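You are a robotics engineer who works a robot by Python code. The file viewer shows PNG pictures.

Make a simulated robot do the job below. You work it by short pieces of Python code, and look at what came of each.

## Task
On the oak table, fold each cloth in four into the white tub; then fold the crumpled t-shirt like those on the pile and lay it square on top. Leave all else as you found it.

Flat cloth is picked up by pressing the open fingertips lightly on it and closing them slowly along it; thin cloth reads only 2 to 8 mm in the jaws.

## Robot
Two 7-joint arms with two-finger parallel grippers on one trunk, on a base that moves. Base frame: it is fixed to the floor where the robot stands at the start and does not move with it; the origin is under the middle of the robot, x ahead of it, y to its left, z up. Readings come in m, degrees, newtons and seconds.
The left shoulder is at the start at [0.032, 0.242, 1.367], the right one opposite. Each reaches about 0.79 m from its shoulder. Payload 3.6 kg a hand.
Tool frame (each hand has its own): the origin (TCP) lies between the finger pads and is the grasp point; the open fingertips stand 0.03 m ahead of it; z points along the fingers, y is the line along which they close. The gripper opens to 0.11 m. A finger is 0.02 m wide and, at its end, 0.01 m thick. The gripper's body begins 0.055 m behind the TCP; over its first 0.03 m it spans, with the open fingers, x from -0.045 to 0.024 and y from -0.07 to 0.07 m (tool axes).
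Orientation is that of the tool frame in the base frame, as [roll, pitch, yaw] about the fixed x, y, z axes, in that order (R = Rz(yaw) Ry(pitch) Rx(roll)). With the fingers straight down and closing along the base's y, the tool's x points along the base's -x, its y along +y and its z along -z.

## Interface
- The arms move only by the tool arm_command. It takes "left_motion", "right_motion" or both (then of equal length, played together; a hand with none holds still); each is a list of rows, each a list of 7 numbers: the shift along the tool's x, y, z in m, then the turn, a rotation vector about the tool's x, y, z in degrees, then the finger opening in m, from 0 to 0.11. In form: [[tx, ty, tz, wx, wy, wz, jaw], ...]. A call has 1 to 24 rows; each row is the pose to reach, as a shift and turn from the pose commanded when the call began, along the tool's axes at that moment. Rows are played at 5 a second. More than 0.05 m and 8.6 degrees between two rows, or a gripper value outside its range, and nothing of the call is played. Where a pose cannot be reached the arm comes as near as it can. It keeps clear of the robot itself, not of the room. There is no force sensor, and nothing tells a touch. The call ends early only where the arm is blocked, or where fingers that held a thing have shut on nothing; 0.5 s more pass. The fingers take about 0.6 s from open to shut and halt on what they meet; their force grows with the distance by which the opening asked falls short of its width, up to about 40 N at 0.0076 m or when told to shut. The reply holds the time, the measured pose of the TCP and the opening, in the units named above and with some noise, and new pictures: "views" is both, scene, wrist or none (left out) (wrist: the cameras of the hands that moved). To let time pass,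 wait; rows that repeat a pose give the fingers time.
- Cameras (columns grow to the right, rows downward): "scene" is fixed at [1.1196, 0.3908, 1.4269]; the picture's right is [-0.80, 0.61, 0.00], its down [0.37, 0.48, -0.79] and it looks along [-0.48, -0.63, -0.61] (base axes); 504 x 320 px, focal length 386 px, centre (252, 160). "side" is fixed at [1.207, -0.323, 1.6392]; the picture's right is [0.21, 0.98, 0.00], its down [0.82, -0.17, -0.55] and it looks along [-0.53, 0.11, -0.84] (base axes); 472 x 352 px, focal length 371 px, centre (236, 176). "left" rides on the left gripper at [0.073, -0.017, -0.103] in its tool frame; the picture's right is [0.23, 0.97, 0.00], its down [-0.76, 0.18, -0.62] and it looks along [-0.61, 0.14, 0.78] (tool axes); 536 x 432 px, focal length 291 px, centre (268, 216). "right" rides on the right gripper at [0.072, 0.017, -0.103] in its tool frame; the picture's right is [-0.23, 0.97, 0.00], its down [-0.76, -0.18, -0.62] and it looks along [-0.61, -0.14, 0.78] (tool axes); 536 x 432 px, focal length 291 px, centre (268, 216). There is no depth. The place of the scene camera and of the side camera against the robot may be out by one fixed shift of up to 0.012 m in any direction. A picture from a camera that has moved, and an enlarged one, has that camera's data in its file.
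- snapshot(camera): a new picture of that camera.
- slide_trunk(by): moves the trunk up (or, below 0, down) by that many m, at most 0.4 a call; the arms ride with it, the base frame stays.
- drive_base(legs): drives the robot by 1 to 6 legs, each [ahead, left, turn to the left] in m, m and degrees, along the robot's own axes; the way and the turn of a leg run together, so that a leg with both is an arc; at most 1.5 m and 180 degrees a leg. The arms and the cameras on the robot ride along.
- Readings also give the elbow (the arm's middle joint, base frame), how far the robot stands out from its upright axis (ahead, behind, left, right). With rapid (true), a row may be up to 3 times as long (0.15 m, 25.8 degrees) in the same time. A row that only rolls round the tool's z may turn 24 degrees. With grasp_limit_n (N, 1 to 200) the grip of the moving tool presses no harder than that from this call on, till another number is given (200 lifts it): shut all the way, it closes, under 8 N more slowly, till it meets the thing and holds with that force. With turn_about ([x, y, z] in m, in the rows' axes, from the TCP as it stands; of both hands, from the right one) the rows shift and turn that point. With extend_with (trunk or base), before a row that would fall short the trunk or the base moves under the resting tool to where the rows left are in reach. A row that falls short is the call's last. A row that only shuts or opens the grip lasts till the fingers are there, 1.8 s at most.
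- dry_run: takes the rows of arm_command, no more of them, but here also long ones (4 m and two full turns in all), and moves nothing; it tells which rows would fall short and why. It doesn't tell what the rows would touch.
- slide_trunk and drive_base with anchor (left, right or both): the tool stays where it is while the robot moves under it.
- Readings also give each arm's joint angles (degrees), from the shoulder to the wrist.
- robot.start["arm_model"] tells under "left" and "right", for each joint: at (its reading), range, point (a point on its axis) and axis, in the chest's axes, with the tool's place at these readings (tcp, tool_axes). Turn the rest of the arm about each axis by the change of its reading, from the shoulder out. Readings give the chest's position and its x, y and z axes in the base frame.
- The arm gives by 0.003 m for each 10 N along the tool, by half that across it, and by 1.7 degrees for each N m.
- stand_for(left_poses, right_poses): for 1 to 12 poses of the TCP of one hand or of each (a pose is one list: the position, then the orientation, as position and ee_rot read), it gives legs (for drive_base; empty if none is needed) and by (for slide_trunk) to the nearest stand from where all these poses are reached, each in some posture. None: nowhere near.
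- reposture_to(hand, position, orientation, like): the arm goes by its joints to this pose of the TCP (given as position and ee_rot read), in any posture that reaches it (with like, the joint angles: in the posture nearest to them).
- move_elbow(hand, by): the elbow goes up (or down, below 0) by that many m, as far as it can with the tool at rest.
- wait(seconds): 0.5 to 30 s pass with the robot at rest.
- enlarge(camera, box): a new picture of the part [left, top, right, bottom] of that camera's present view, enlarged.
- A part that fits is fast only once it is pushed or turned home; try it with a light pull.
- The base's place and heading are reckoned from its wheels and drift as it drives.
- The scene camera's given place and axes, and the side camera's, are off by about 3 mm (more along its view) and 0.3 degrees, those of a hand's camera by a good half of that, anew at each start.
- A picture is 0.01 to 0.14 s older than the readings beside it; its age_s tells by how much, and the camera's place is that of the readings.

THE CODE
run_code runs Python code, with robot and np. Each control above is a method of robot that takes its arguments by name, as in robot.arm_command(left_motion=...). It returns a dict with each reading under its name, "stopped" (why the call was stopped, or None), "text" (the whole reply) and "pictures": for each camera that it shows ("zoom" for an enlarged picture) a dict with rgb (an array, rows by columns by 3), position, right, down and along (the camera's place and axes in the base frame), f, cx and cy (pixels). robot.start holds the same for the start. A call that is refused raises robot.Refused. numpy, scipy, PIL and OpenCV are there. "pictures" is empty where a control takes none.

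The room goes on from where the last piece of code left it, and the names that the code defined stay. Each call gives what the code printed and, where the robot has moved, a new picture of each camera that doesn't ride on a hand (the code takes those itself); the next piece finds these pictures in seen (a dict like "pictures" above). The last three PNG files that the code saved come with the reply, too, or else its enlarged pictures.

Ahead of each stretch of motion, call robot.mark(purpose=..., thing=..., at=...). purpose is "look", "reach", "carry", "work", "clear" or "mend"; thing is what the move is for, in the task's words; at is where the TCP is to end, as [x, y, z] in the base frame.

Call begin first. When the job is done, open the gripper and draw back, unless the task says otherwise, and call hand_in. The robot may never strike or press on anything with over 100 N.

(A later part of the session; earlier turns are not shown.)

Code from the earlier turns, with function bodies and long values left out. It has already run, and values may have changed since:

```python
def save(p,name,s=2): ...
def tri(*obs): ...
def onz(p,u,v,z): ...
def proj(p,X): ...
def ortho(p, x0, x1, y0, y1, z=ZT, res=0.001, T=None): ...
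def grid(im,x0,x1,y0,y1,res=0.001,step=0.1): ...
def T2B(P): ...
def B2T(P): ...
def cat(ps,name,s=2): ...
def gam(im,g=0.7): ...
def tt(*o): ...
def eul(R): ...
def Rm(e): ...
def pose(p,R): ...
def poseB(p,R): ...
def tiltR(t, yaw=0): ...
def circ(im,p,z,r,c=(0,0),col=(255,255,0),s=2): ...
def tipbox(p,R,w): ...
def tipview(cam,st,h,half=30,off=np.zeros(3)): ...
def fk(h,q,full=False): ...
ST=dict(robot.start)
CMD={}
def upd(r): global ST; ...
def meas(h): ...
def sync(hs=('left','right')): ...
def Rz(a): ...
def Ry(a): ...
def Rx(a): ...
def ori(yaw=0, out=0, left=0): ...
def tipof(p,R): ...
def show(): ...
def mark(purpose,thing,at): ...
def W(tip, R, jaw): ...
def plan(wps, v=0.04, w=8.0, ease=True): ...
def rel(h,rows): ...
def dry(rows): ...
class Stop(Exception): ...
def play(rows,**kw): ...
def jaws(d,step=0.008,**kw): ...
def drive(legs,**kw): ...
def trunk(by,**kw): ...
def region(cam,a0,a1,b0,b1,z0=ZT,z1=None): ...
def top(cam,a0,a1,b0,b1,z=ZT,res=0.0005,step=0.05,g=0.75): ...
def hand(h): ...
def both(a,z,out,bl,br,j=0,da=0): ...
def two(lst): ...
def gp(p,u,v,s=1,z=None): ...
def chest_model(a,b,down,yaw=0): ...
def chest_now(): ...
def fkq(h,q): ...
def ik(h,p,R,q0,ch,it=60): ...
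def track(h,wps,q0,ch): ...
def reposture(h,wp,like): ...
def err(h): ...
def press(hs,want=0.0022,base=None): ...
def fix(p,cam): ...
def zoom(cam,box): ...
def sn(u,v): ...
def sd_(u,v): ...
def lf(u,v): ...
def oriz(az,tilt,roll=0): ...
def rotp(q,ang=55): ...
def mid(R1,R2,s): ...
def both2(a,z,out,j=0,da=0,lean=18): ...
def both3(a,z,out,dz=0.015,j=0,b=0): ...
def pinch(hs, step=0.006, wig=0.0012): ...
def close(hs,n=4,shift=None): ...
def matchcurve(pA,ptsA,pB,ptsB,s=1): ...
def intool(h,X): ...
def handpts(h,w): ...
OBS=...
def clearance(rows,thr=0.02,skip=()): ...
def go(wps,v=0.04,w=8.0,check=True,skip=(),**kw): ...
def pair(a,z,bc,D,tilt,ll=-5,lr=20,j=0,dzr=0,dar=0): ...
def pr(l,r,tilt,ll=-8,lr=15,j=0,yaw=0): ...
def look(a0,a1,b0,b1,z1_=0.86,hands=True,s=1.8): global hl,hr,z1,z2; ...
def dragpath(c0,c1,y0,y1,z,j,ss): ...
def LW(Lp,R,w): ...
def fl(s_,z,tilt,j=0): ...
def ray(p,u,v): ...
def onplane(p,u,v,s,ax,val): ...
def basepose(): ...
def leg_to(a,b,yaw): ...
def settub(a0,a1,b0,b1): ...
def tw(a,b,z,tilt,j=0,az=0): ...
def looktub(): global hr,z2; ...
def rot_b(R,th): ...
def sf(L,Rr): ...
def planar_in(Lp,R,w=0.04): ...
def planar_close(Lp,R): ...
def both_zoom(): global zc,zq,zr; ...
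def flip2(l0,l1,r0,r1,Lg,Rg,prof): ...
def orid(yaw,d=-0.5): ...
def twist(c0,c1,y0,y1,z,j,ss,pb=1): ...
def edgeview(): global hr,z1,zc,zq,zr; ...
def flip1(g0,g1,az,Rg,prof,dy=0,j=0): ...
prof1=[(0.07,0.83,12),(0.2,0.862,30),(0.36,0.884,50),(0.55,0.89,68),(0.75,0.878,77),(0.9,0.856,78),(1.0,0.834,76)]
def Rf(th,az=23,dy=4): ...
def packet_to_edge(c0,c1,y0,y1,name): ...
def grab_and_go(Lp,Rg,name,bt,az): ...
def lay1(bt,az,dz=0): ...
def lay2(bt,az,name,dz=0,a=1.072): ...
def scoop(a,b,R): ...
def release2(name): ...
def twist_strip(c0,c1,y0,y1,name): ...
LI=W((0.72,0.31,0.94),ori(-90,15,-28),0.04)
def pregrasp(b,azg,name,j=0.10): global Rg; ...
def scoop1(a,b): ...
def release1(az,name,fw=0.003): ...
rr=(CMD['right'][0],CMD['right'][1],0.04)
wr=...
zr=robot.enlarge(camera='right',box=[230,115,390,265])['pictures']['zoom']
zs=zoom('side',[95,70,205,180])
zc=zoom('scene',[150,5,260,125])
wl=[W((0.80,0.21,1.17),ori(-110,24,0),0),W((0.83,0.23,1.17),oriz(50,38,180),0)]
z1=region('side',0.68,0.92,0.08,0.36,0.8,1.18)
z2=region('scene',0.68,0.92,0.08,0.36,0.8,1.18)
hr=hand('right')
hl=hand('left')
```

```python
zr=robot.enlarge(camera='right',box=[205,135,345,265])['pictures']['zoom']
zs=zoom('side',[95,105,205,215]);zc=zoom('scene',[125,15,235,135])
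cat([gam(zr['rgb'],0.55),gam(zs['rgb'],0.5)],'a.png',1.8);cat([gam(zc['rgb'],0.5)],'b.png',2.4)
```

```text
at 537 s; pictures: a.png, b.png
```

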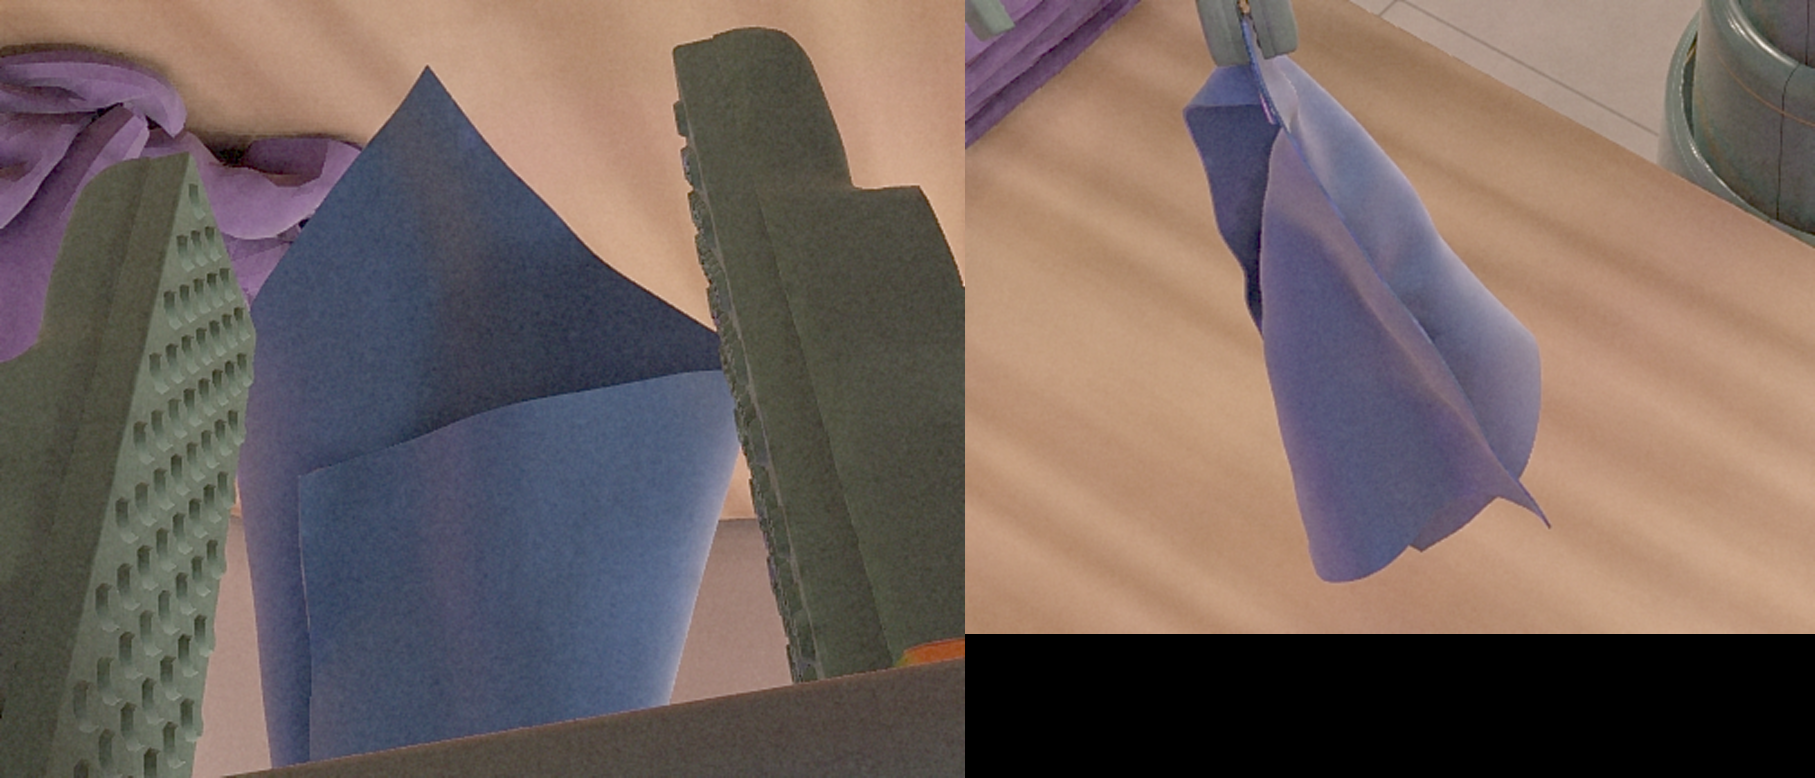

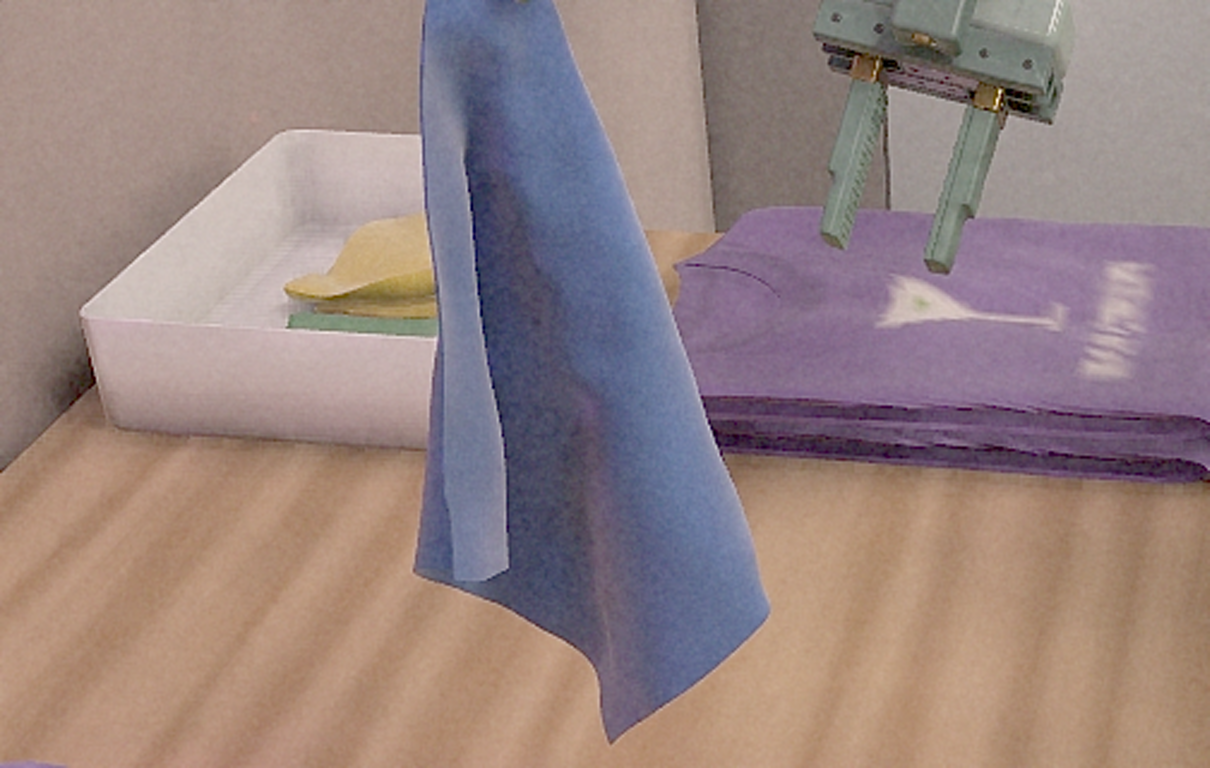

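```python
matchcurve(zr,[(299,477),(305,600),(310,750)],zs,[(1185-965,110),(1205-965,170),(1222-965,235),(1243-965,270),(1248-965,300),(1262-965,340),(1275-965,390)],1.8)
wl=[W((0.81,0.21,1.17),oriz(5,38,180),0),W((0.79,0.19,1.17),oriz(-45,38,180),0)]
track('left',wl,np.array(ST['left_joint angles']),chest_now())
go({'left':wl},v=0.03,w=7);show()
zr=robot.enlarge(camera='right',box=[205,115,365,265])['pictures']['zoom']
zs=zoom('side',[75,70,205,200]);zc=zoom('scene',[140,5,260,135])
cat([gam(zr['rgb'],0.55),gam(zs['rgb'],0.5)],'a.png',1.8);cat([gam(zc['rgb'],0.5)],'b.png',2.4)
```

```text
(299, 477) [308. 382.] (array([0.8333, 0.1739, 0.9593]), array([0.0001, 0.0001]))
(305, 600) [300. 351.] (array([0.8337, 0.1783, 0.9845]), array([0., 0.]))
(310, 750) [285. 306.] (array([0.8338, 0.1815, 1.0152]), array([0., 0.]))
   [0.81 0.21 1.17] [ 106.   33.  -82.  109.  102. -114.  -64.] err 0.000 elb [0.59 0.47 1.29]
   [0.79 0.19 1.17] [  91.   43.  -64.  109.  109.  -92. -132.] err 0.000 elb [0.56 0.52 1.23]
left tip [0.7906 0.1904 1.1705] err mm [0.5 0.4 0.4] z [ 0.44 -0.44 -0.78] w 0.0023 q [  91.   43.  -64.  110.  108.  -92. -132.] elb [0.56 0.52 1.23]
right tip [ 0.7459 -0.0204  0.9748] err mm [ 0.8 -0.3 -0.1] z [ 0.17  0.63 -0.76] w 0.0396 q [ 70.  50. -74. 107. 105. -61. -20.] elb [ 0.52 -0.38  1.15]
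base [0.2597 0.0786] -0.10000000000000142 chest [0.2961 0.0809 1.2392] pitch 6.0 trunk [-0.352, 0.411] t 541.1
at 541 s; pictures: scene, side, a.png, b.png
```

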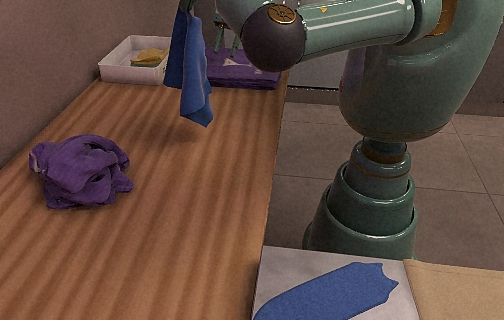

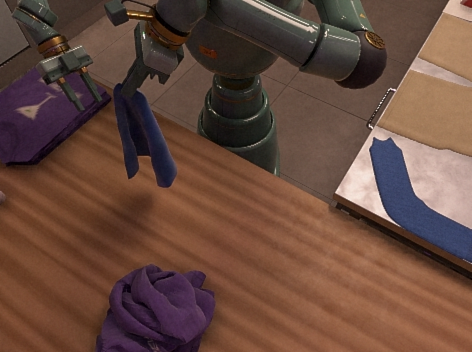

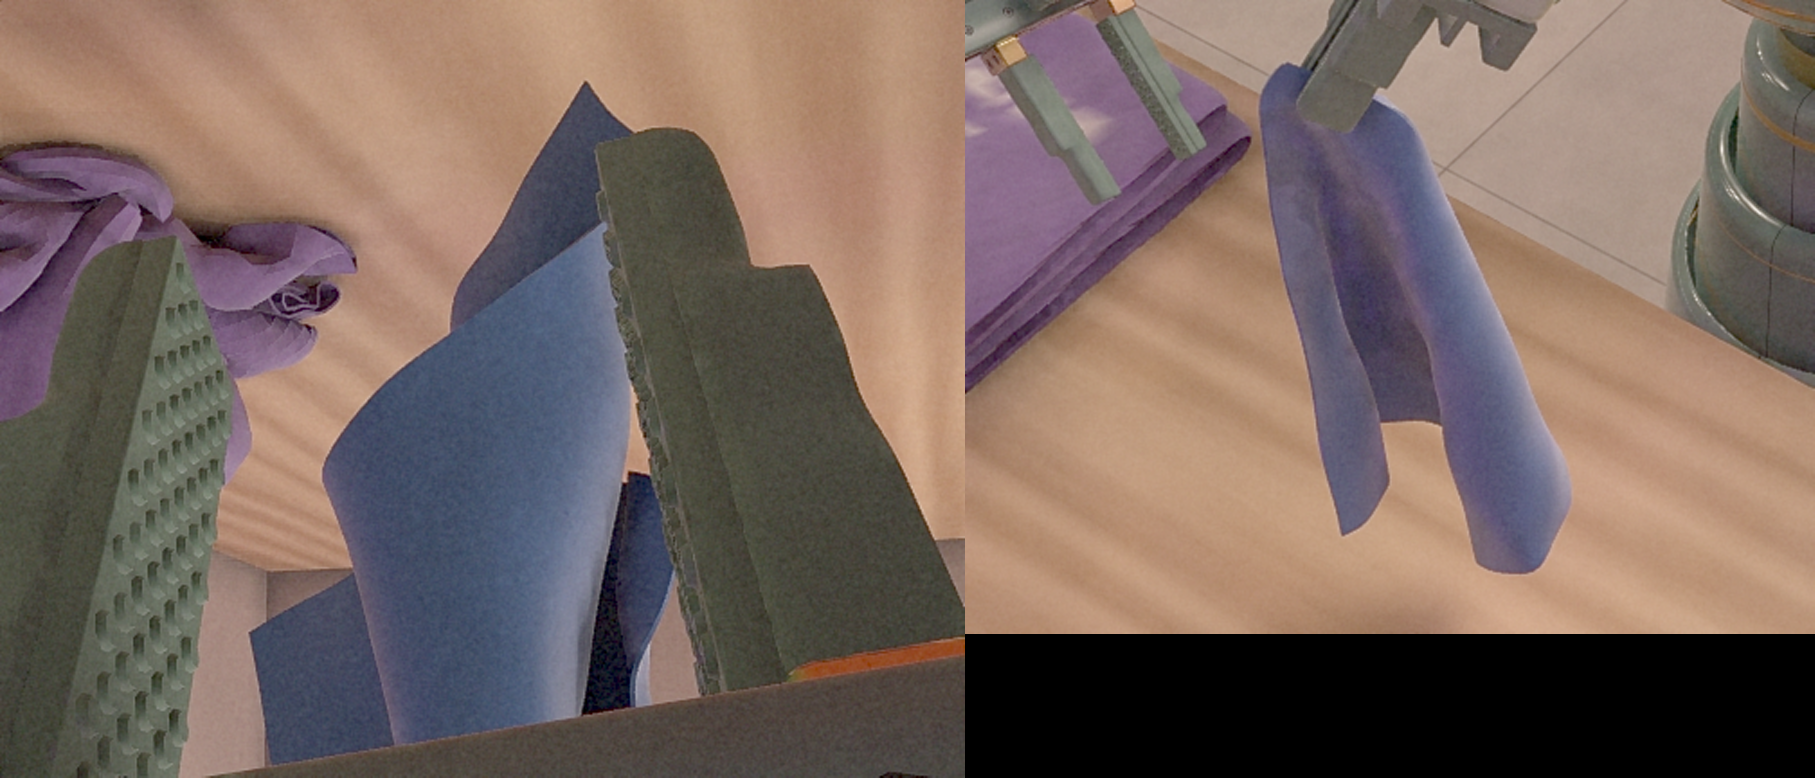

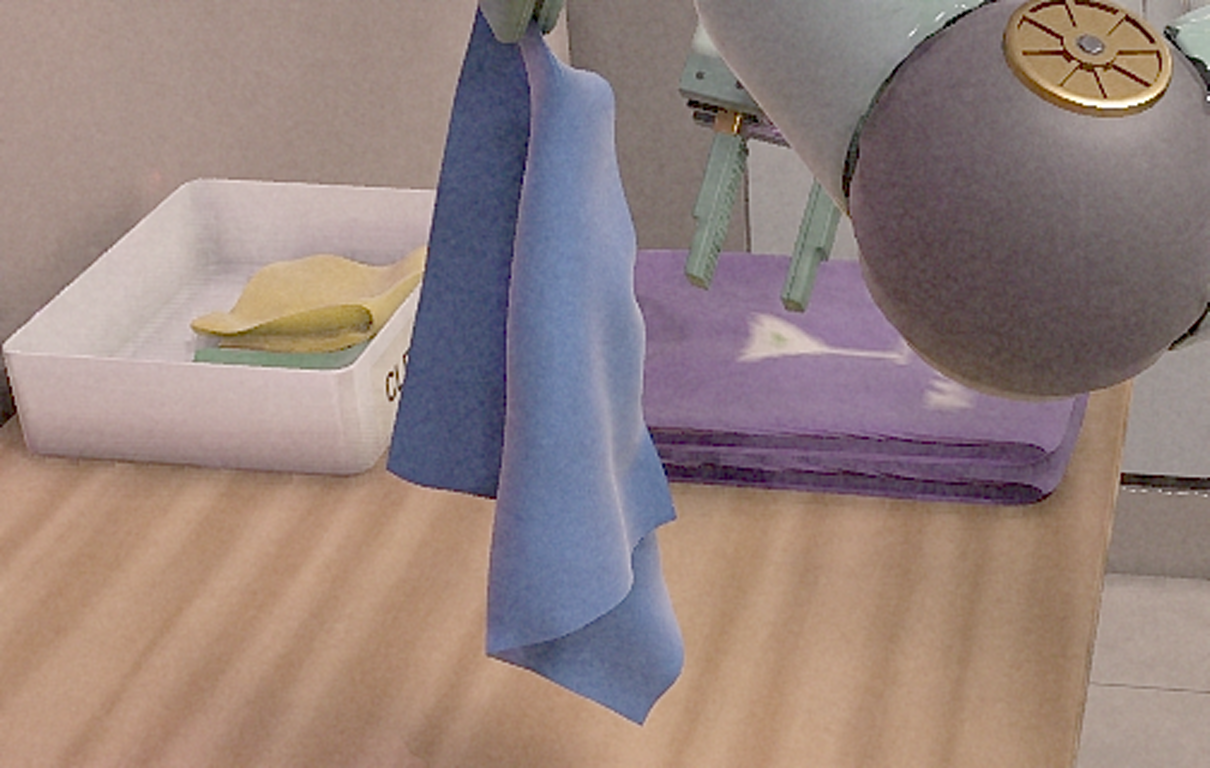

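```python
print(OBS); print('prof',globals().get('prof')); print('prof1',prof1); print('LI',LI)
show()
```

```text
{'table': ((0.562, -0.46, 0.76), (1.262, 1.3, 0.8)), 'pile': ((0.585, -0.45, 0.8), (0.945, -0.16, 0.834)), 'wall': ((1.265, -2, 0), (1.5, 2, 3)), 'tubN': ((1.012, -0.428, 0.8), (1.024, -0.142, 0.87)), 'tubF': ((1.22, -0.428, 0.8), (1.232, -0.142, 0.87)), 'tubL': ((1.016, -0.15, 0.8), (1.228, -0.13799999999999998, 0.87)), 'tubR': ((1.016, -0.432, 0.8), (1.228, -0.42, 0.87)), 'steel': ((-0.5, 0.55, 0.7), (0.56, 1.3, 0.86)), 'shirt': ((0.89, 0.24, 0.8), (1.17, 0.49, 0.9))}
prof [(0.07, 0.83, 10), (0.2, 0.862, 26), (0.36, 0.884, 46), (0.55, 0.888, 64), (0.75, 0.872, 74), (0.9, 0.85, 78), (1.0, 0.828, 78)]
prof1 [(0.07, 0.83, 12), (0.2, 0.862, 30), (0.36, 0.884, 50), (0.55, 0.89, 68), (0.75, 0.878, 77), (0.9, 0.856, 78), (1.0, 0.834, 76)]
LI (array([0.7122, 0.3236, 0.9656]), array([[-0.    ,  0.9659,  0.2588],
       [ 0.8829,  0.1215, -0.4535],
       [-0.4695,  0.2285, -0.8529]]), 0.04)
left tip [0.7906 0.1904 1.1705] err mm [0.5 0.4 0.4] z [ 0.44 -0.44 -0.78] w 0.0023 q [  91.   43.  -64.  110.  108.  -92. -132.] elb [0.56 0.52 1.23]
right tip [ 0.7459 -0.0204  0.9748] err mm [ 0.8 -0.3 -0.1] z [ 0.17  0.63 -0.76] w 0.0396 q [ 70.  50. -74. 107. 105. -61. -20.] elb [ 0.52 -0.38  1.15]
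base [0.2597 0.0786] -0.10000000000000142 chest [0.2961 0.0809 1.2392] pitch 6.0 trunk [-0.352, 0.411] t 541.1
at 541 s; pictures: none, as the robot has not moved
```

```python
zs=region('side',0.68,0.92,0.08,0.32,0.85,1.18);zc=region('scene',0.68,0.92,0.08,0.32,0.85,1.18)
hr=hand('right');hl=hand('left')
cat([gam(zs['rgb'],0.6),gam(zc['rgb'],0.7)],'a.png',1.8)
cat([gam(hr['rgb'],0.7),gam(hl['rgb'],0.7)],'b.png',1.5)
print(zs['rgb'].shape,zc['rgb'].shape)
```

```text
(352, 472, 3) (320, 504, 3)
at 543 s; pictures: a.png, b.png
```

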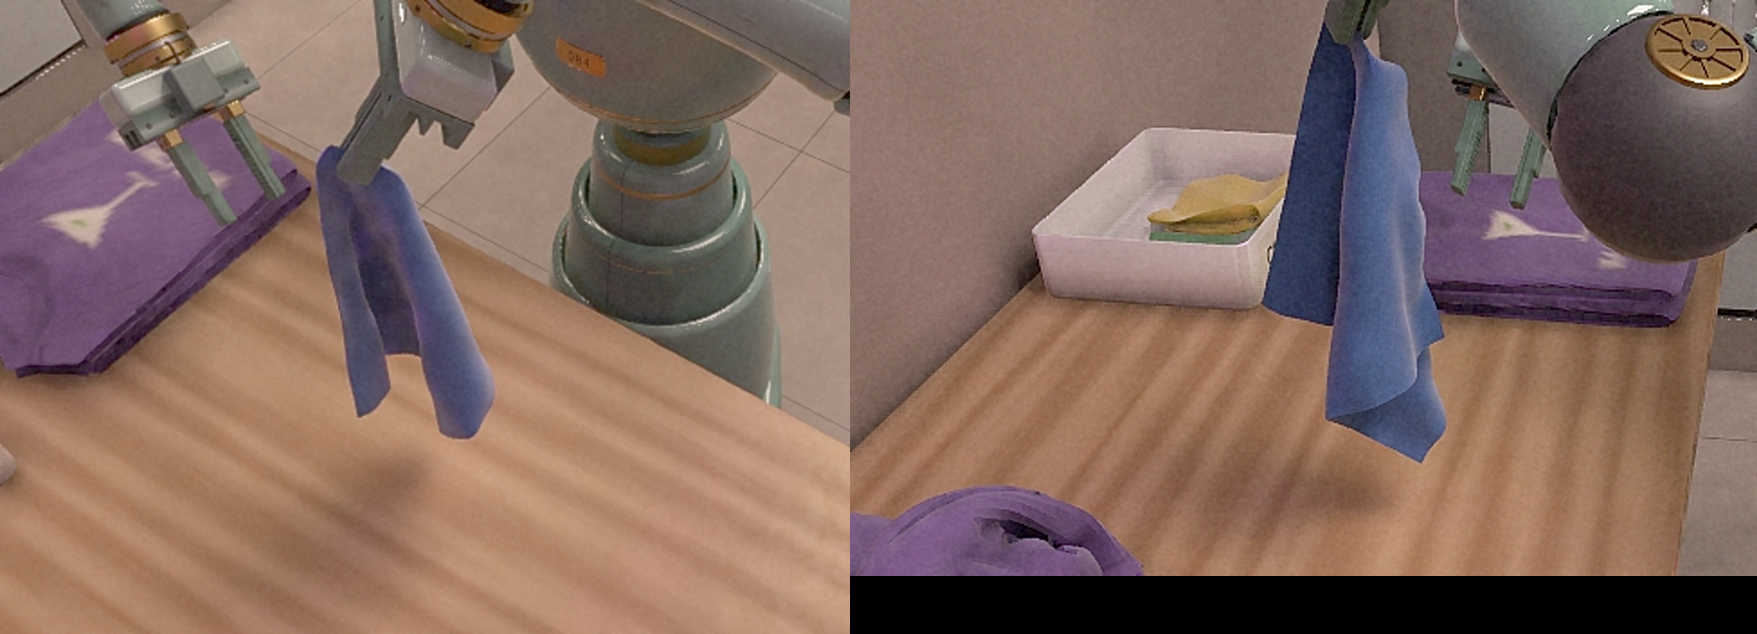

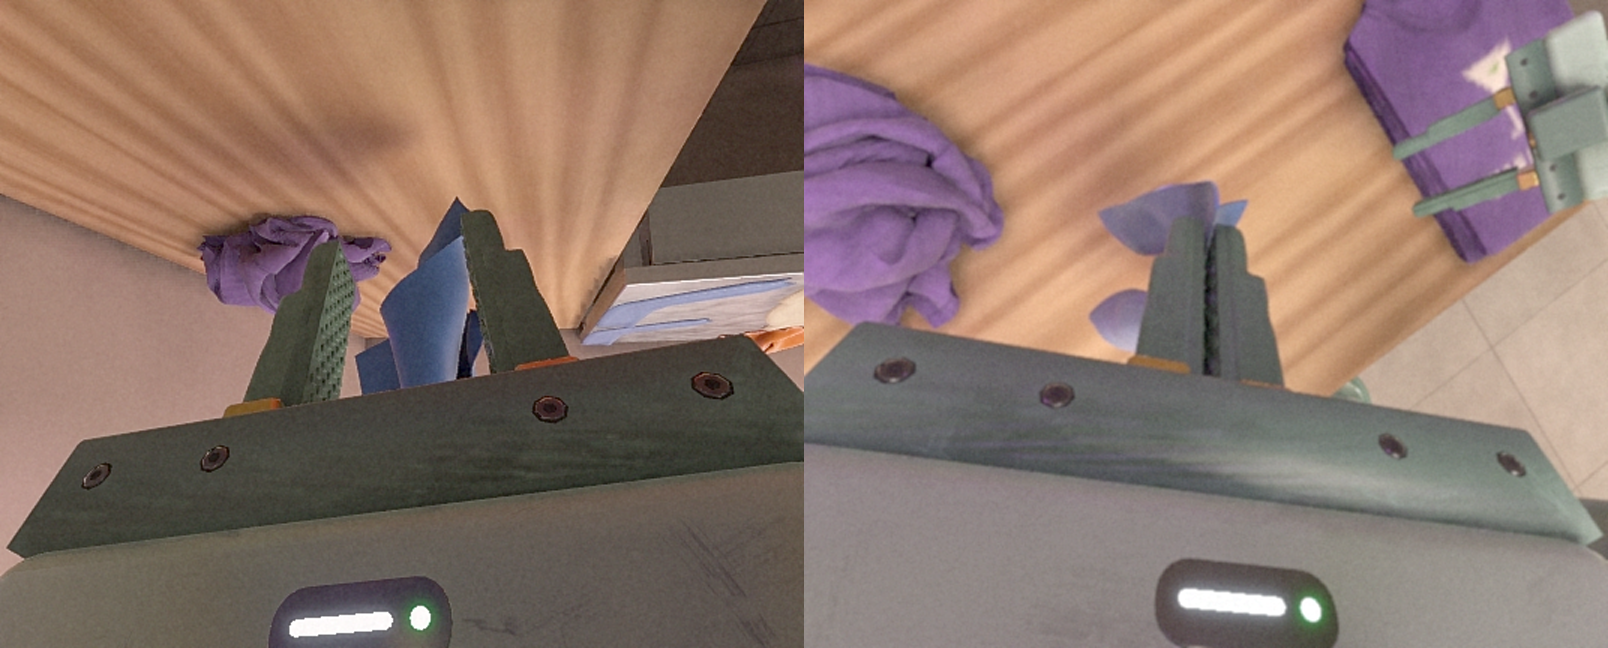

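```python
zr=robot.enlarge(camera='right',box=[220,120,360,270])['pictures']['zoom'];zq=robot.enlarge(camera='left',box=[180,105,320,245])['pictures']['zoom']
cat([gam(zr['rgb'],0.6),gam(zq['rgb'],0.8)],'c.png',1.8)
print(zr['rgb'].shape,zq['rgb'].shape)
s=1.8
print('e2 corner',tt((zc,(1443-850)/s,339/s),(hl,(1247-804)/1.5,201/1.5)))
print('e2 corner',tt((zc,(1443-850)/s,339/s),(hr,474/1.5,311/1.5)))
print('e1 corner',tt((zc,(1263-850)/s,305/s),(hl,(1090-804)/1.5,317/1.5),(zs,358/s,416/s),(hr,355/1.5,352/1.5)))
print('bottom',tt((zc,(1423-850)/s,461/s),(hr,458/1.5,197/1.5)))
print('bottom',tt((zc,(1423-850)/s,461/s),(hr,458/1.5,197/1.5),(hl,(1099-804)/1.5,212/1.5)))
```

```text
(432, 536, 3) (432, 536, 3)
e2 corner (array([0.7978, 0.0633, 0.8884]), array([0.0248, 0.0248]))
e2 corner (array([0.7438, 0.179 , 0.9548]), array([0.0014, 0.0014]))
e1 corner (array([0.8467, 0.2268, 0.9897]), array([0.0102, 0.0481, 0.0254, 0.0209]))
bottom (array([0.7588, 0.1888, 0.8541]), array([0.0036, 0.0036]))
bottom (array([0.8035, 0.1929, 0.8632]), array([0.0423, 0.0491, 0.0911]))
at 543 s; pictures: c.png
```

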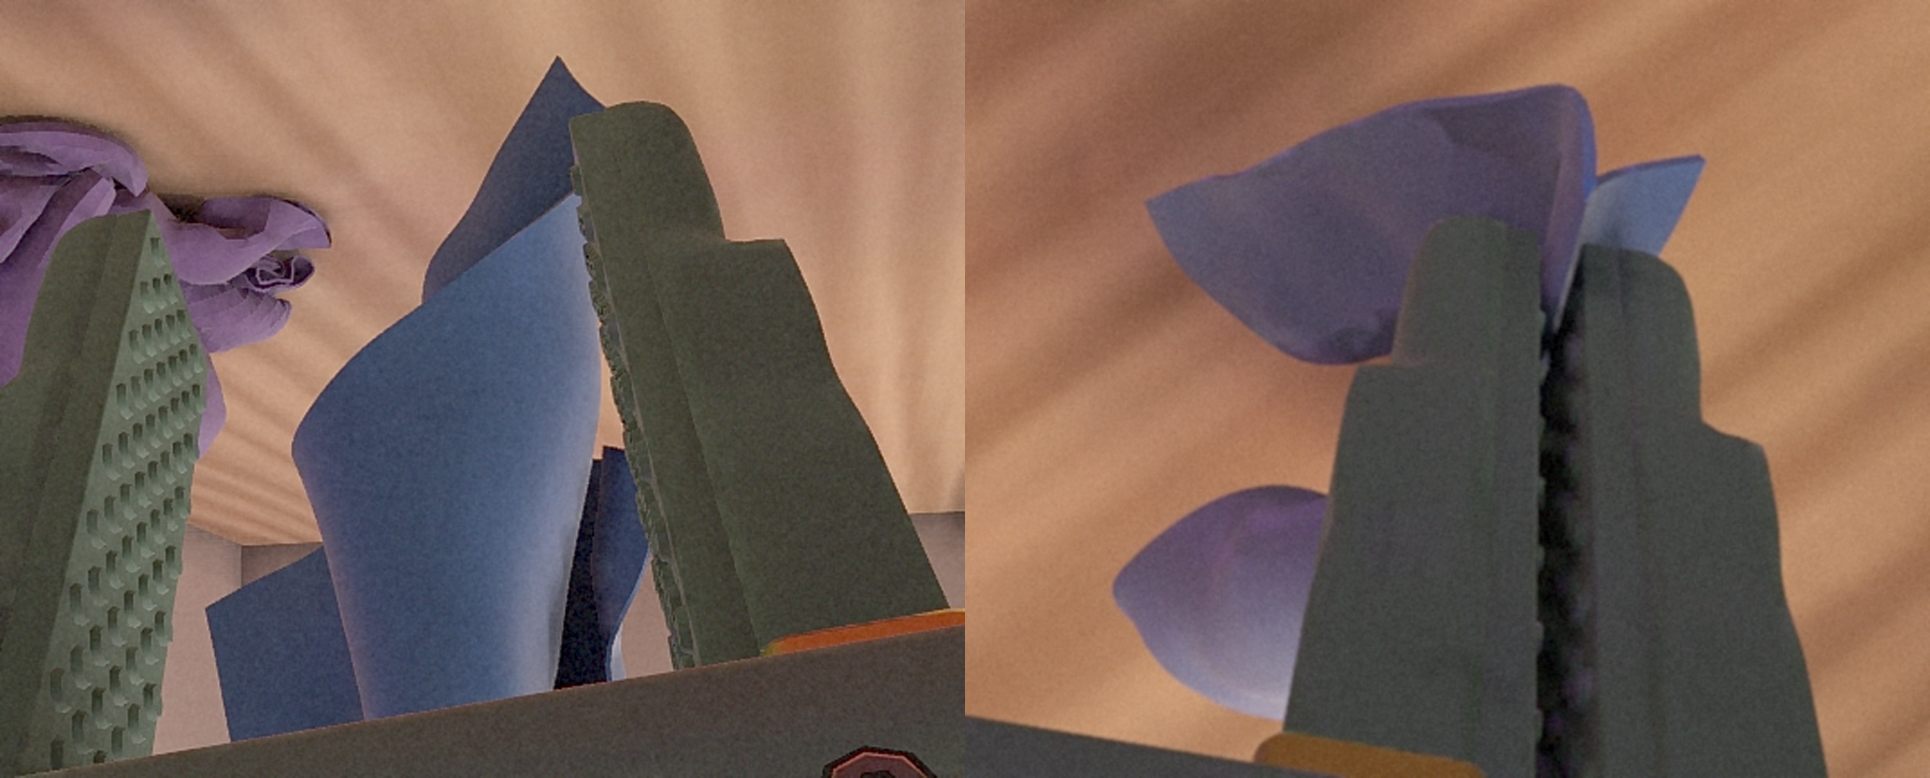

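```python
zc2=region('scene',0.72,0.88,0.13,0.27,0.85,1.02);zs2=region('side',0.72,0.88,0.13,0.27,0.85,1.02)
cat([gam(zs2['rgb'],0.6),gam(zc2['rgb'],0.7)],'a.png',2.0)
s=1.8
print('e2 corner',tt((zc,(1443-850)/s,339/s),(zr,604/s,447/s)))
print('e1 corner',tt((zc,(1263-850)/s,305/s),(zs,358/s,416/s),(zr,206/s,608/s)))
print('bottom',tt((zc,(1423-850)/s,461/s),(zr,558/s,57/s)))
print('middle roll')
matchcurve(zr,[(600,102),(575,198),(500,250),(400,320),(330,380),(292,440)],zc,[(1423-850,461),(1446-850,425),(1440-850,395),(1430-850,345),(1400-850,300)],s)
print('e2 top edge')
matchcurve(zr,[(604,447),(603,500),(607,640),(612,680)],zc,[(1443-850,339),(1436-850,305),(1428-850,280),(1424-850,220),(1420-850,170),(1408-850,100)],s)
print('+b roll')
matchcurve(zr,[(558,57),(490,165),(440,245),(424,285)],zc,[(1423-850,461),(1370-850,440),(1328-850,418),(1380-850,405)],s)
print(B2T(zr['position']))
```

```text
e2 corner (array([0.7454, 0.1757, 0.9535]), array([0.0024, 0.0024]))
e1 corner (array([0.8602, 0.205 , 0.9848]), array([0.0027, 0.0021, 0.004 ]))
bottom (array([0.7593, 0.188 , 0.8537]), array([0.0032, 0.0032]))
middle roll
(600, 102) [596. 425.] (array([0.7458, 0.1687, 0.8754]), array([0.0018, 0.0018]))
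(575, 198) [591. 398.] (array([0.7506, 0.167 , 0.898 ]), array([0., 0.]))
(500, 250) [582. 353.] (array([0.7627, 0.1373, 0.9193]), array([0.0001, 0.0001]))
(400, 320) [563. 319.] (array([0.78  , 0.1202, 0.9378]), array([0.0001, 0.0001]))
(330, 380) [550. 300.] (array([0.7915, 0.1131, 0.9501]), array([0.0011, 0.0011]))
(292, 440) [550. 300.] (array([0.7953, 0.1164, 0.9565]), array([0.0077, 0.0077]))
e2 top edge
(604, 447) [591. 328.] (array([0.7465, 0.1673, 0.9564]), array([0., 0.]))
(603, 500) [588. 316.] (array([0.7473, 0.1697, 0.9676]), array([0.0002, 0.0002]))
(607, 640) [579. 283.] (array([0.7494, 0.1799, 0.9978]), array([0.0001, 0.0001]))
(612, 680) [578. 274.] (array([0.749 , 0.1836, 1.0064]), array([0.0001, 0.0001]))
+b roll
(558, 57) [573. 461.] (array([0.7593, 0.188 , 0.8537]), array([0.0032, 0.0032]))
(490, 165) [548. 451.] (array([0.7769, 0.2031, 0.8719]), array([0.0003, 0.0003]))
(440, 245) [520. 440.] (array([0.7934, 0.2151, 0.8875]), array([0.0003, 0.0003]))
(424, 285) [507. 433.] (array([0.8002, 0.2214, 0.8963]), array([0.0003, 0.0003]))
[ 0.7055 -0.1593  1.0272]
at 543 s; pictures: a.png
```

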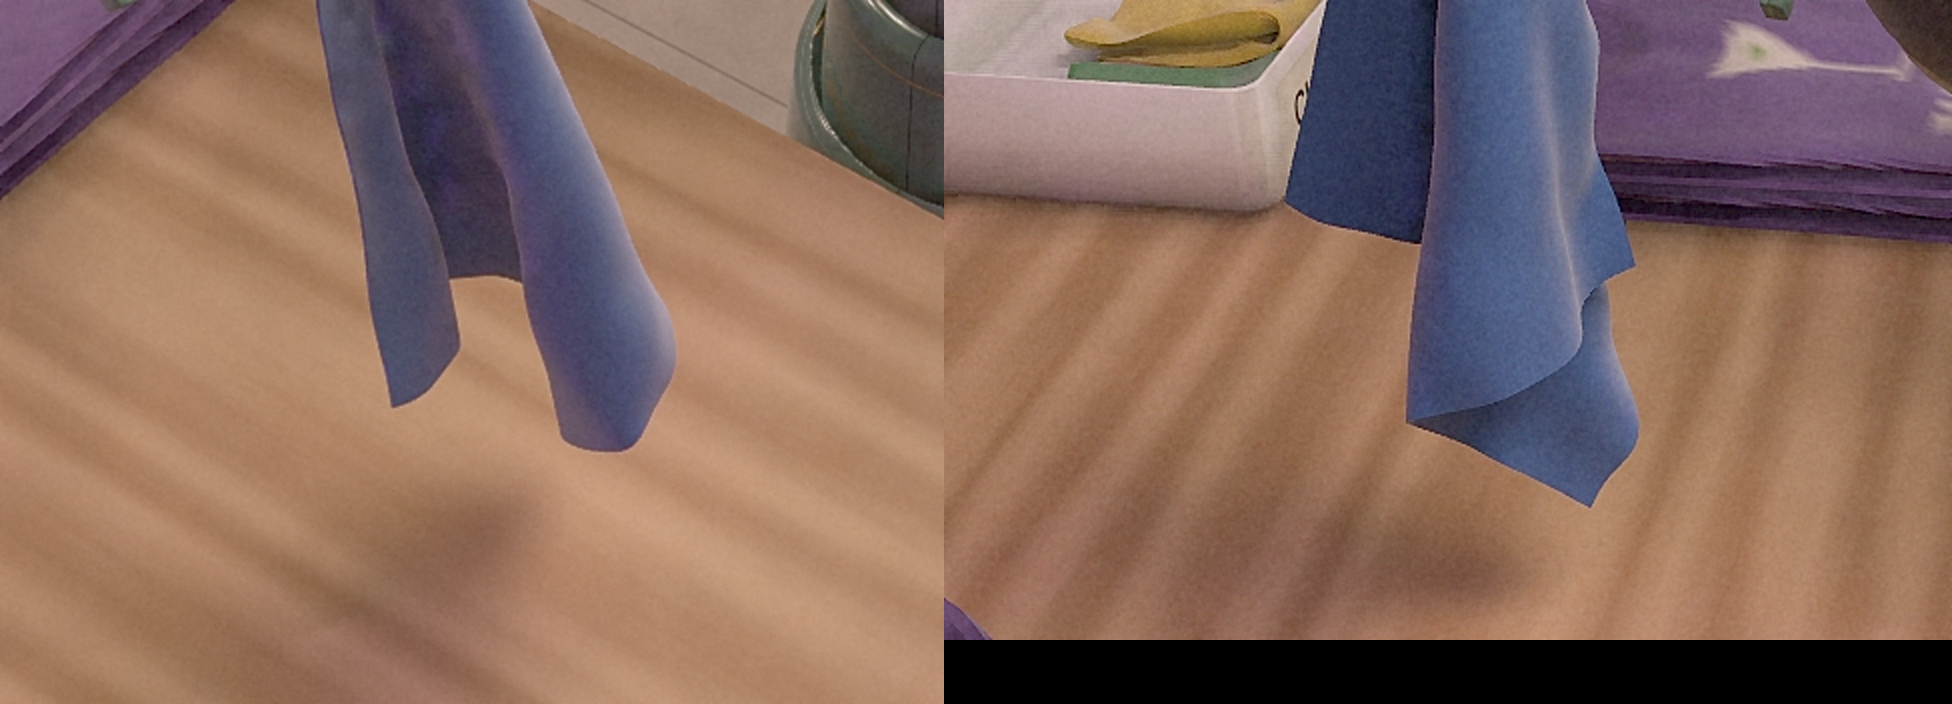

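```python
def mc(pA,sA,ptsA,pB,sB,ptsB):
    B=np.array(ptsB,float);Bd=np.vstack([np.linspace(B[i],B[i+1],30) for i in range(len(B)-1)])
    for u,v in ptsA:
        r=[tt((pA,u/sA,v/sA),(pB,x/sB,y/sB)) for x,y in Bd]
        i=int(np.argmin([np.max(e) for _,e in r]));print((u,v),np.round(Bd[i]),r[i])
for uv in [(604,447),(615,448),(625,449),(635,450)]:
    print(uv,tt((zr,uv[0]/1.8,uv[1]/1.8),(zc2,(1635-944)/2,265/2)),tt((zr,uv[0]/1.8,uv[1]/1.8),(zc2,(1600-944)/2,282/2)))
mc(zr,1.8,[(645,545),(625,600),(610,640),(612,680)],zc2,2,[(1635-944,265),(1622-944,205),(1598-944,155),(1594-944,120),(1598-944,50),(1590-944,0)])
mc(zs2,2,[(676,360),(665,315),(610,185),(640,440),(562,437)],zc2,2,[(1600-944,282),(1583-944,305),(1582-944,340),(1540-944,380),(1408-944,422)])
Rg=oriz(62,85,0)
track('right',[W((0.73,0.10,0.97),oriz(75,70,0),0.04),W((0.756,0.185,0.968),Rg,0.03)],np.array(ST['right_joint angles']),chest_now())
```

```text
(604, 447) (array([0.745 , 0.1735, 0.9539]), array([0.0026, 0.0026])) (array([0.7508, 0.1894, 0.9524]), array([0.0018, 0.0018]))
(615, 448) (array([0.7436, 0.1753, 0.9544]), array([0.0016, 0.0016])) (array([0.7494, 0.1911, 0.9529]), array([0.0028, 0.0028]))
(625, 449) (array([0.7424, 0.1769, 0.9548]), array([0.0007, 0.0007])) (array([0.7481, 0.1928, 0.9534]), array([0.0037, 0.0037]))
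(635, 450) (array([0.7412, 0.1785, 0.9553]), array([0.0002, 0.0002])) (array([0.7468, 0.1944, 0.9539]), array([0.0047, 0.0047]))
(645, 545) [683. 230.] (array([0.7407, 0.1892, 0.9753]), array([0.0001, 0.0001]))
(625, 600) [671. 189.] (array([0.7455, 0.1842, 0.9885]), array([0.0001, 0.0001]))
(610, 640) [660. 167.] (array([0.7491, 0.1842, 0.9973]), array([0.0001, 0.0001]))
(612, 680) [653. 150.] (array([0.7496, 0.1889, 1.0061]), array([0.0001, 0.0001]))
(676, 360) [564. 390.] (array([0.771 , 0.2556, 0.944 ]), array([0., 0.]))
(665, 315) [612. 365.] (array([0.7574, 0.2398, 0.9462]), array([0.0001, 0.0001]))
(610, 185) [656. 282.] (array([0.7409, 0.2052, 0.9708]), array([0.0099, 0.0099]))
(640, 440) [473. 419.] (array([0.8034, 0.2617, 0.9334]), array([0.0003, 0.0003]))
(562, 437) [491. 413.] (array([0.8103, 0.2235, 0.9122]), array([0.0003, 0.0003]))
   [0.73 0.1  0.97] [ 51.  38. -68. 105. 100. -30. -32.] err 0.000 elb [ 0.51 -0.33  1.06]
   [0.756 0.185 0.968] [ 38.  20. -61.  95.  61. -11. -18.] err 0.000 elb [ 0.49 -0.25  0.99]
at 543 s; pictures: none, as the robot has not moved
```

```python
Rc_=oriz(74,86,0)
mark('reach','blue cloth: second corner',(0.74,0.173,0.97))
go({'right':[W((0.732,0.08,0.972),oriz(75,64,0),0.032),W((0.734,0.158,0.969),Rc_,0.026)]},v=[0.03,0.02])
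show()
zr=robot.enlarge(camera='right',box=[220,100,360,250])['pictures']['zoom'];zc2=region('scene',0.71,0.80,0.12,0.24,0.92,1.01)
cat([gam(zr['rgb'],0.6),gam(zc2['rgb'],0.7)],'a.png',1.8)
```

```text
left tip [0.7906 0.1904 1.1705] err mm [0.5 0.4 0.4] z [ 0.44 -0.44 -0.78] w 0.0023 q [  91.   43.  -64.  110.  108.  -92. -132.] elb [0.56 0.52 1.23]
right tip [0.7347 0.1573 0.9691] err mm [ 0.8 -0.8  0.1] z [ 0.27  0.96 -0.07] w 0.0257 q [ 35.  23. -53.  94. 116. -30. -64.] elb [ 0.47 -0.26  0.99]
base [0.2597 0.0786] -0.10000000000000142 chest [0.2962 0.081  1.2392] pitch 6.0 trunk [-0.352, 0.411] t 545.5
at 546 s; pictures: scene, side, a.png
```

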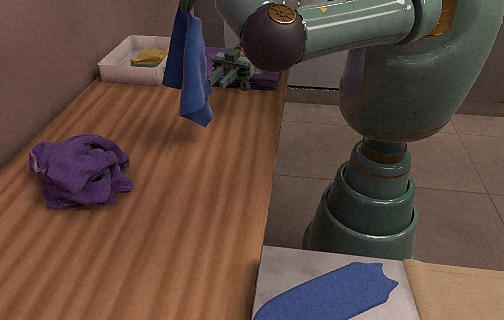

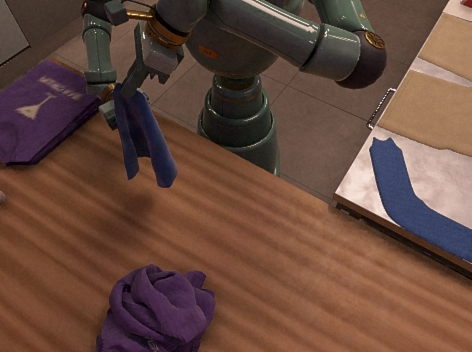

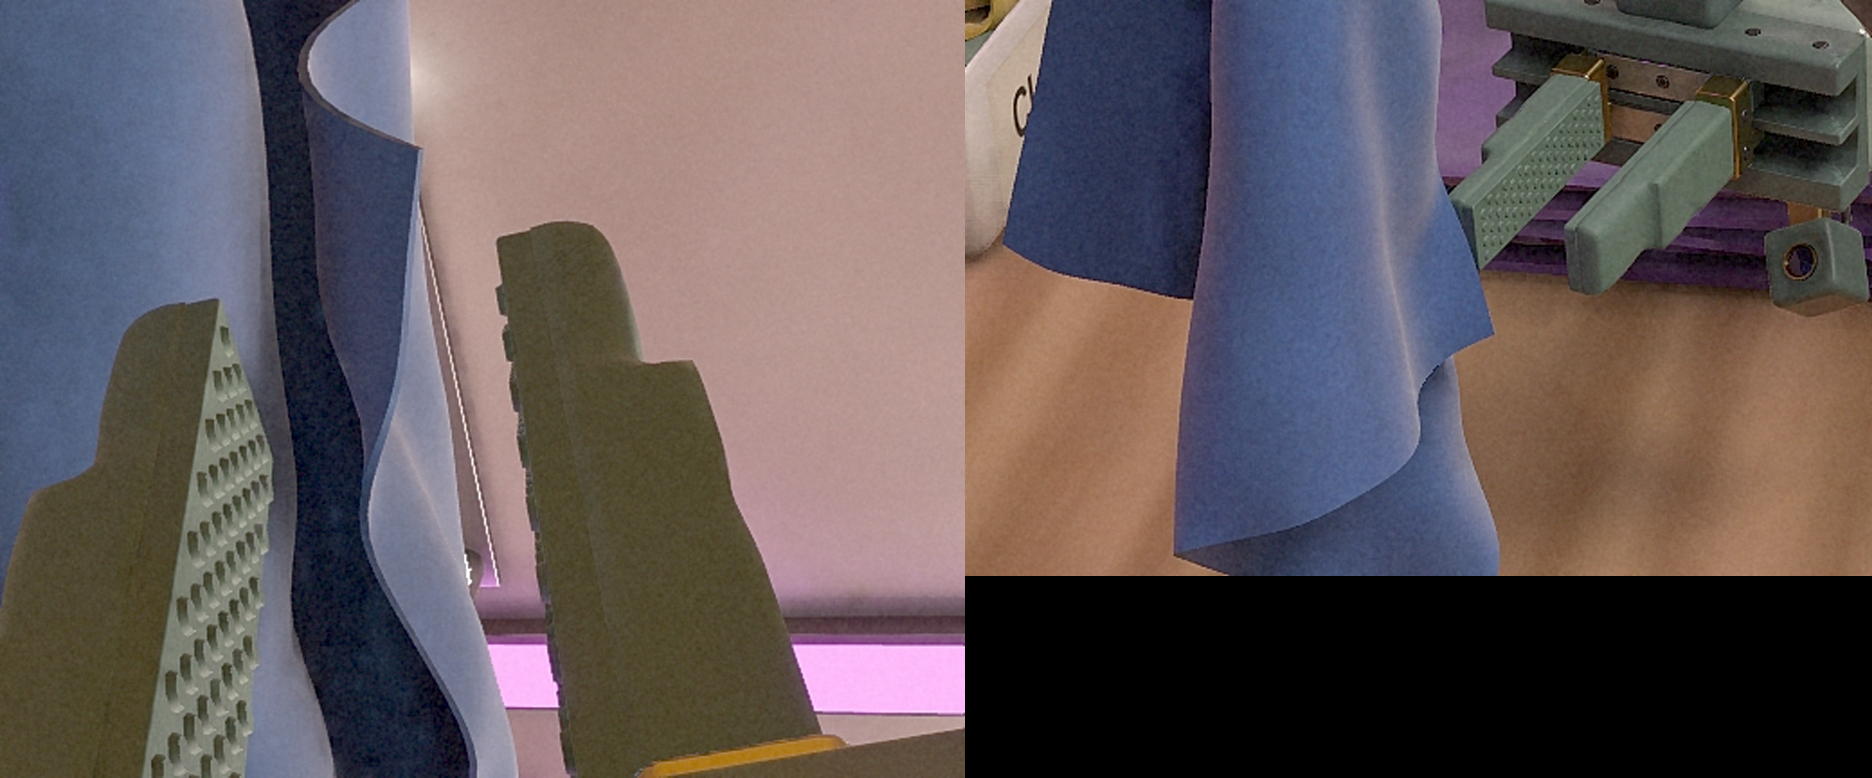

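```python
X,e=tt((zr,420/1.8,149/1.8),(zc2,(1494-965)/1.8,335/1.8));print(X,e,intool('right',X))
X2,e=tt((zr,305/1.8,65/1.8),(zc2,(1420-965)/1.8,392/1.8));print(X2,e,intool('right',X2))
mc(zr,1.8,[(414,250),(400,380),(365,510)],zc2,1.8,[(1494-965,335),(1465-965,235),(1440-965,160),(1437-965,80),(1441-965,0)])
print('tip',tt((zr,497/1.8,238/1.8),(zc2,(1570-965)/1.8,283/1.8)),tt((zr,218/1.8,299/1.8),(zc2,(1478-965)/1.8,268/1.8)))
```

```text
[0.737  0.1926 0.9623] [0. 0.] [0.0044 0.0074 0.035 ]
[0.7542 0.208  0.9539] [0.0012 0.0012] [ 0.0114 -0.005   0.055 ]
(414, 250) [517. 294.] (array([0.7398, 0.1911, 0.9736]), array([0.0002, 0.0002]))
(400, 380) [498. 230.] (array([0.7444, 0.1879, 0.9895]), array([0.0001, 0.0001]))
(365, 510) [477. 165.] (array([0.7506, 0.1811, 1.0041]), array([0., 0.]))
tip (array([0.722 , 0.1656, 0.9639]), array([0.0008, 0.0008])) (array([0.7491, 0.157 , 0.9629]), array([0.0002, 0.0002]))
at 546 s; pictures: none, as the robot has not moved
```

```python
go({'right':[W((0.7475,0.2075,0.971),Rc_,0.024)]},v=0.015)
close(['right'],3)
zr=robot.enlarge(camera='right',box=[220,100,360,250])['pictures']['zoom'];zc2=region('scene',0.71,0.80,0.14,0.26,0.92,1.01)
cat([gam(zr['rgb'],0.6),gam(zc2['rgb'],0.7)],'a.png',1.8)
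```

```text
closed {'right': 0.002} 548.1
at 548 s; pictures: scene, side, a.png
```

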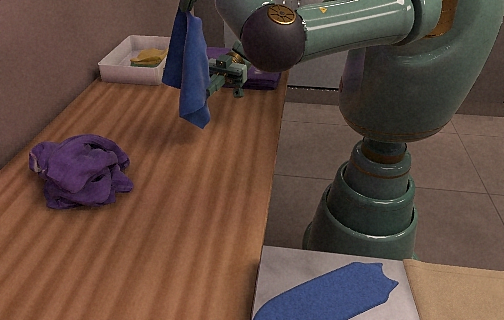

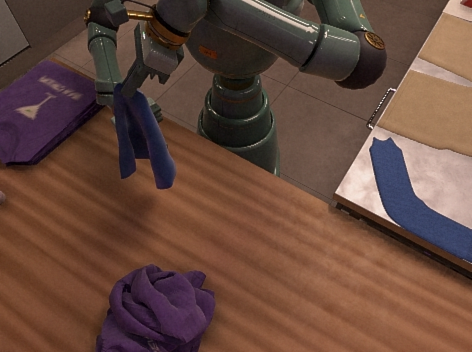

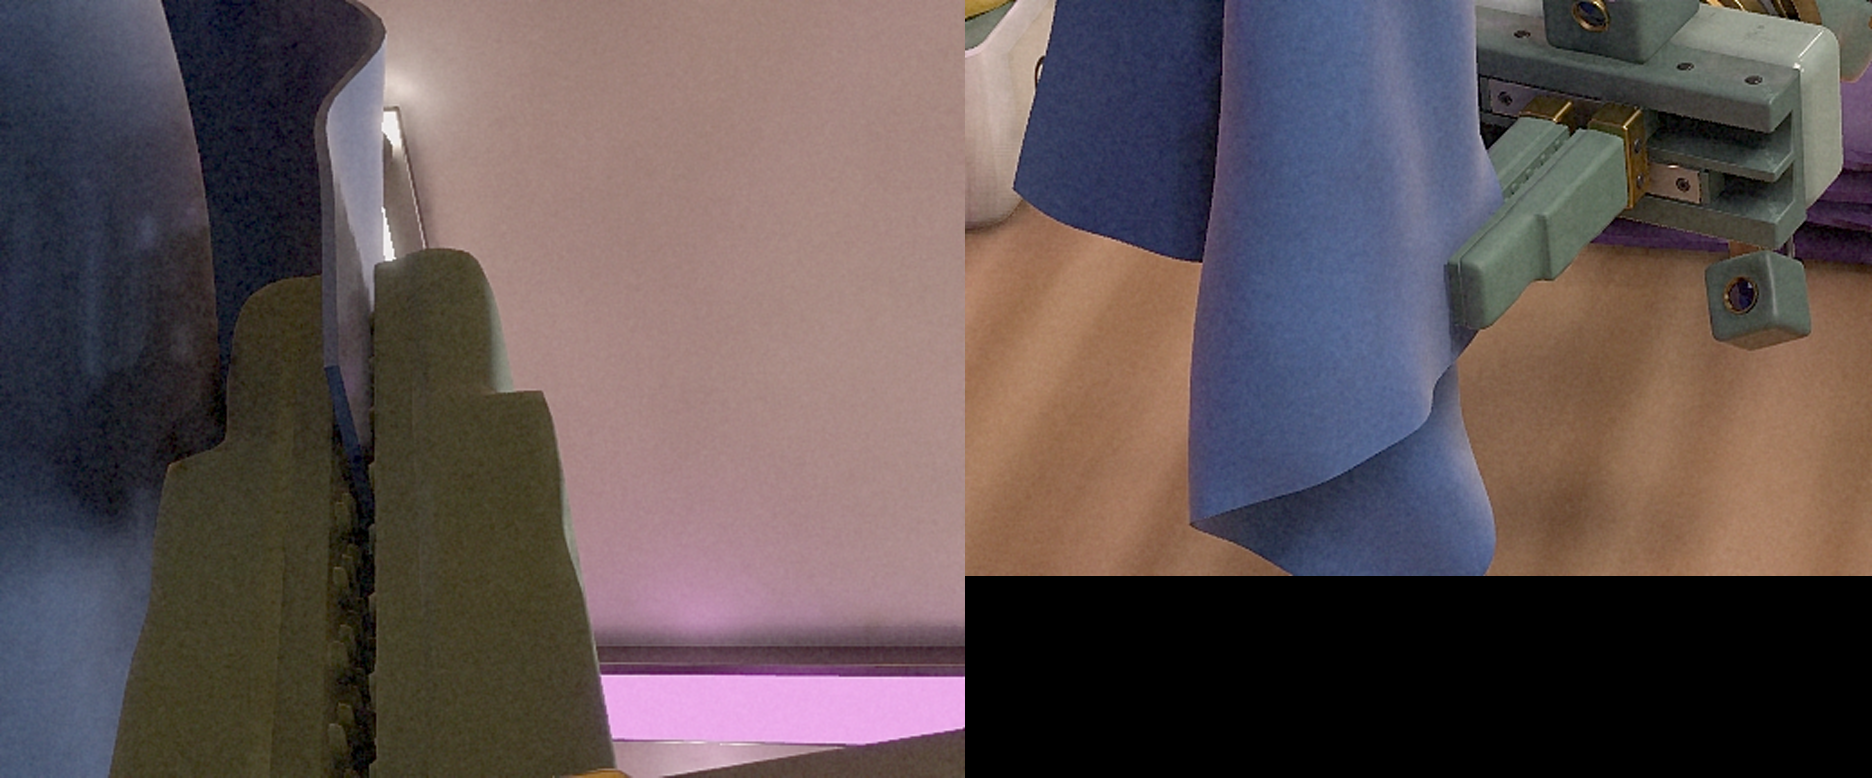

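```python
L1=ori(-90,22,-5);R1=ori(90,22,8);L0=CMD['left'][1];R0_=CMD['right'][1]
c0=(tipof(*CMD['left'])+tipof(*CMD['right']))/2;c1=np.array([0.74,0.09,1.07])
wl=[];wr=[]
for s_ in (0.25,0.5,0.75,1):
    c=c0+(c1-c0)*s_;th=np.radians(-5+(100)*s_);d=np.array([0.21*(1-s_),np.sin(th),np.cos(th)]);d/=np.linalg.norm(d);D=0.197+0.006*s_**2
    wl.append(W(c+d*D/2,mid(L0,L1,s_),0));wr.append(W(c-d*D/2,mid(R0_,R1,s_),0))
track('left',wl,np.array(ST['left_joint angles']),chest_now());track('right',wr,np.array(ST['right_joint angles']),chest_now())
mark('work','blue cloth: spread it between the hands',tipof(*wr[-1][:2]))
go({'left':wl,'right':wr},v=0.025,w=7)
show()
look(0.68,0.85,-0.05,0.24,1.1)
```

```text
[0.777 0.205 1.162] [ 95.  46. -69. 117. 104. -93. -92.] err 0.000 elb [0.55 0.53 1.24]
   [0.765 0.214 1.14 ] [ 99.  46. -76. 120. 102. -97. -51.] err 0.000 elb [0.55 0.53 1.25]
   [0.752 0.211 1.104] [ 101.   43.  -83.  121.  103. -100.  -12.] err 0.000 elb [0.56 0.51 1.26]
   [0.74  0.191 1.061] [ 101.   37.  -90.  118.  104. -100.   23.] err 0.000 elb [0.58 0.49 1.26]
   [0.746 0.138 0.979] [ 62.  34. -79. 103.  77. -24. -13.] err 0.000 elb [ 0.55 -0.31  1.09]
   [0.744 0.075 1.   ] [ 73.  40. -80. 113.  78. -49.   4.] err 0.000 elb [ 0.55 -0.34  1.14]
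   [0.742 0.023 1.036] [ 88.  41. -84. 118.  90. -74.  14.] err 0.000 elb [ 0.57 -0.34  1.21]
   [ 0.74  -0.011  1.079] [104.  36. -90. 117. 106. -96.  23.] err 0.000 elb [ 0.58 -0.32  1.27]
left tip [0.7405 0.1913 1.0618] err mm [0.5 0.1 0.6] z [ 0.38 -0.08 -0.92] w 0.0023 q [ 101.   37.  -90.  118.  104. -100.   24.] elb [0.58 0.49 1.26]
right tip [ 0.7411 -0.0118  1.0783] err mm [ 1.1 -0.6 -0.5] z [ 0.37  0.13 -0.92] w 0.002 q [101.  36. -88. 116. 106. -99.  24.] elb [ 0.58 -0.32  1.26]
base [0.2597 0.0786] -0.10000000000000142 chest [0.2967 0.081  1.2382] pitch 6.1 trunk [-0.352, 0.411] t 553.2
at 554 s; pictures: scene, side, a.png, b.png
```

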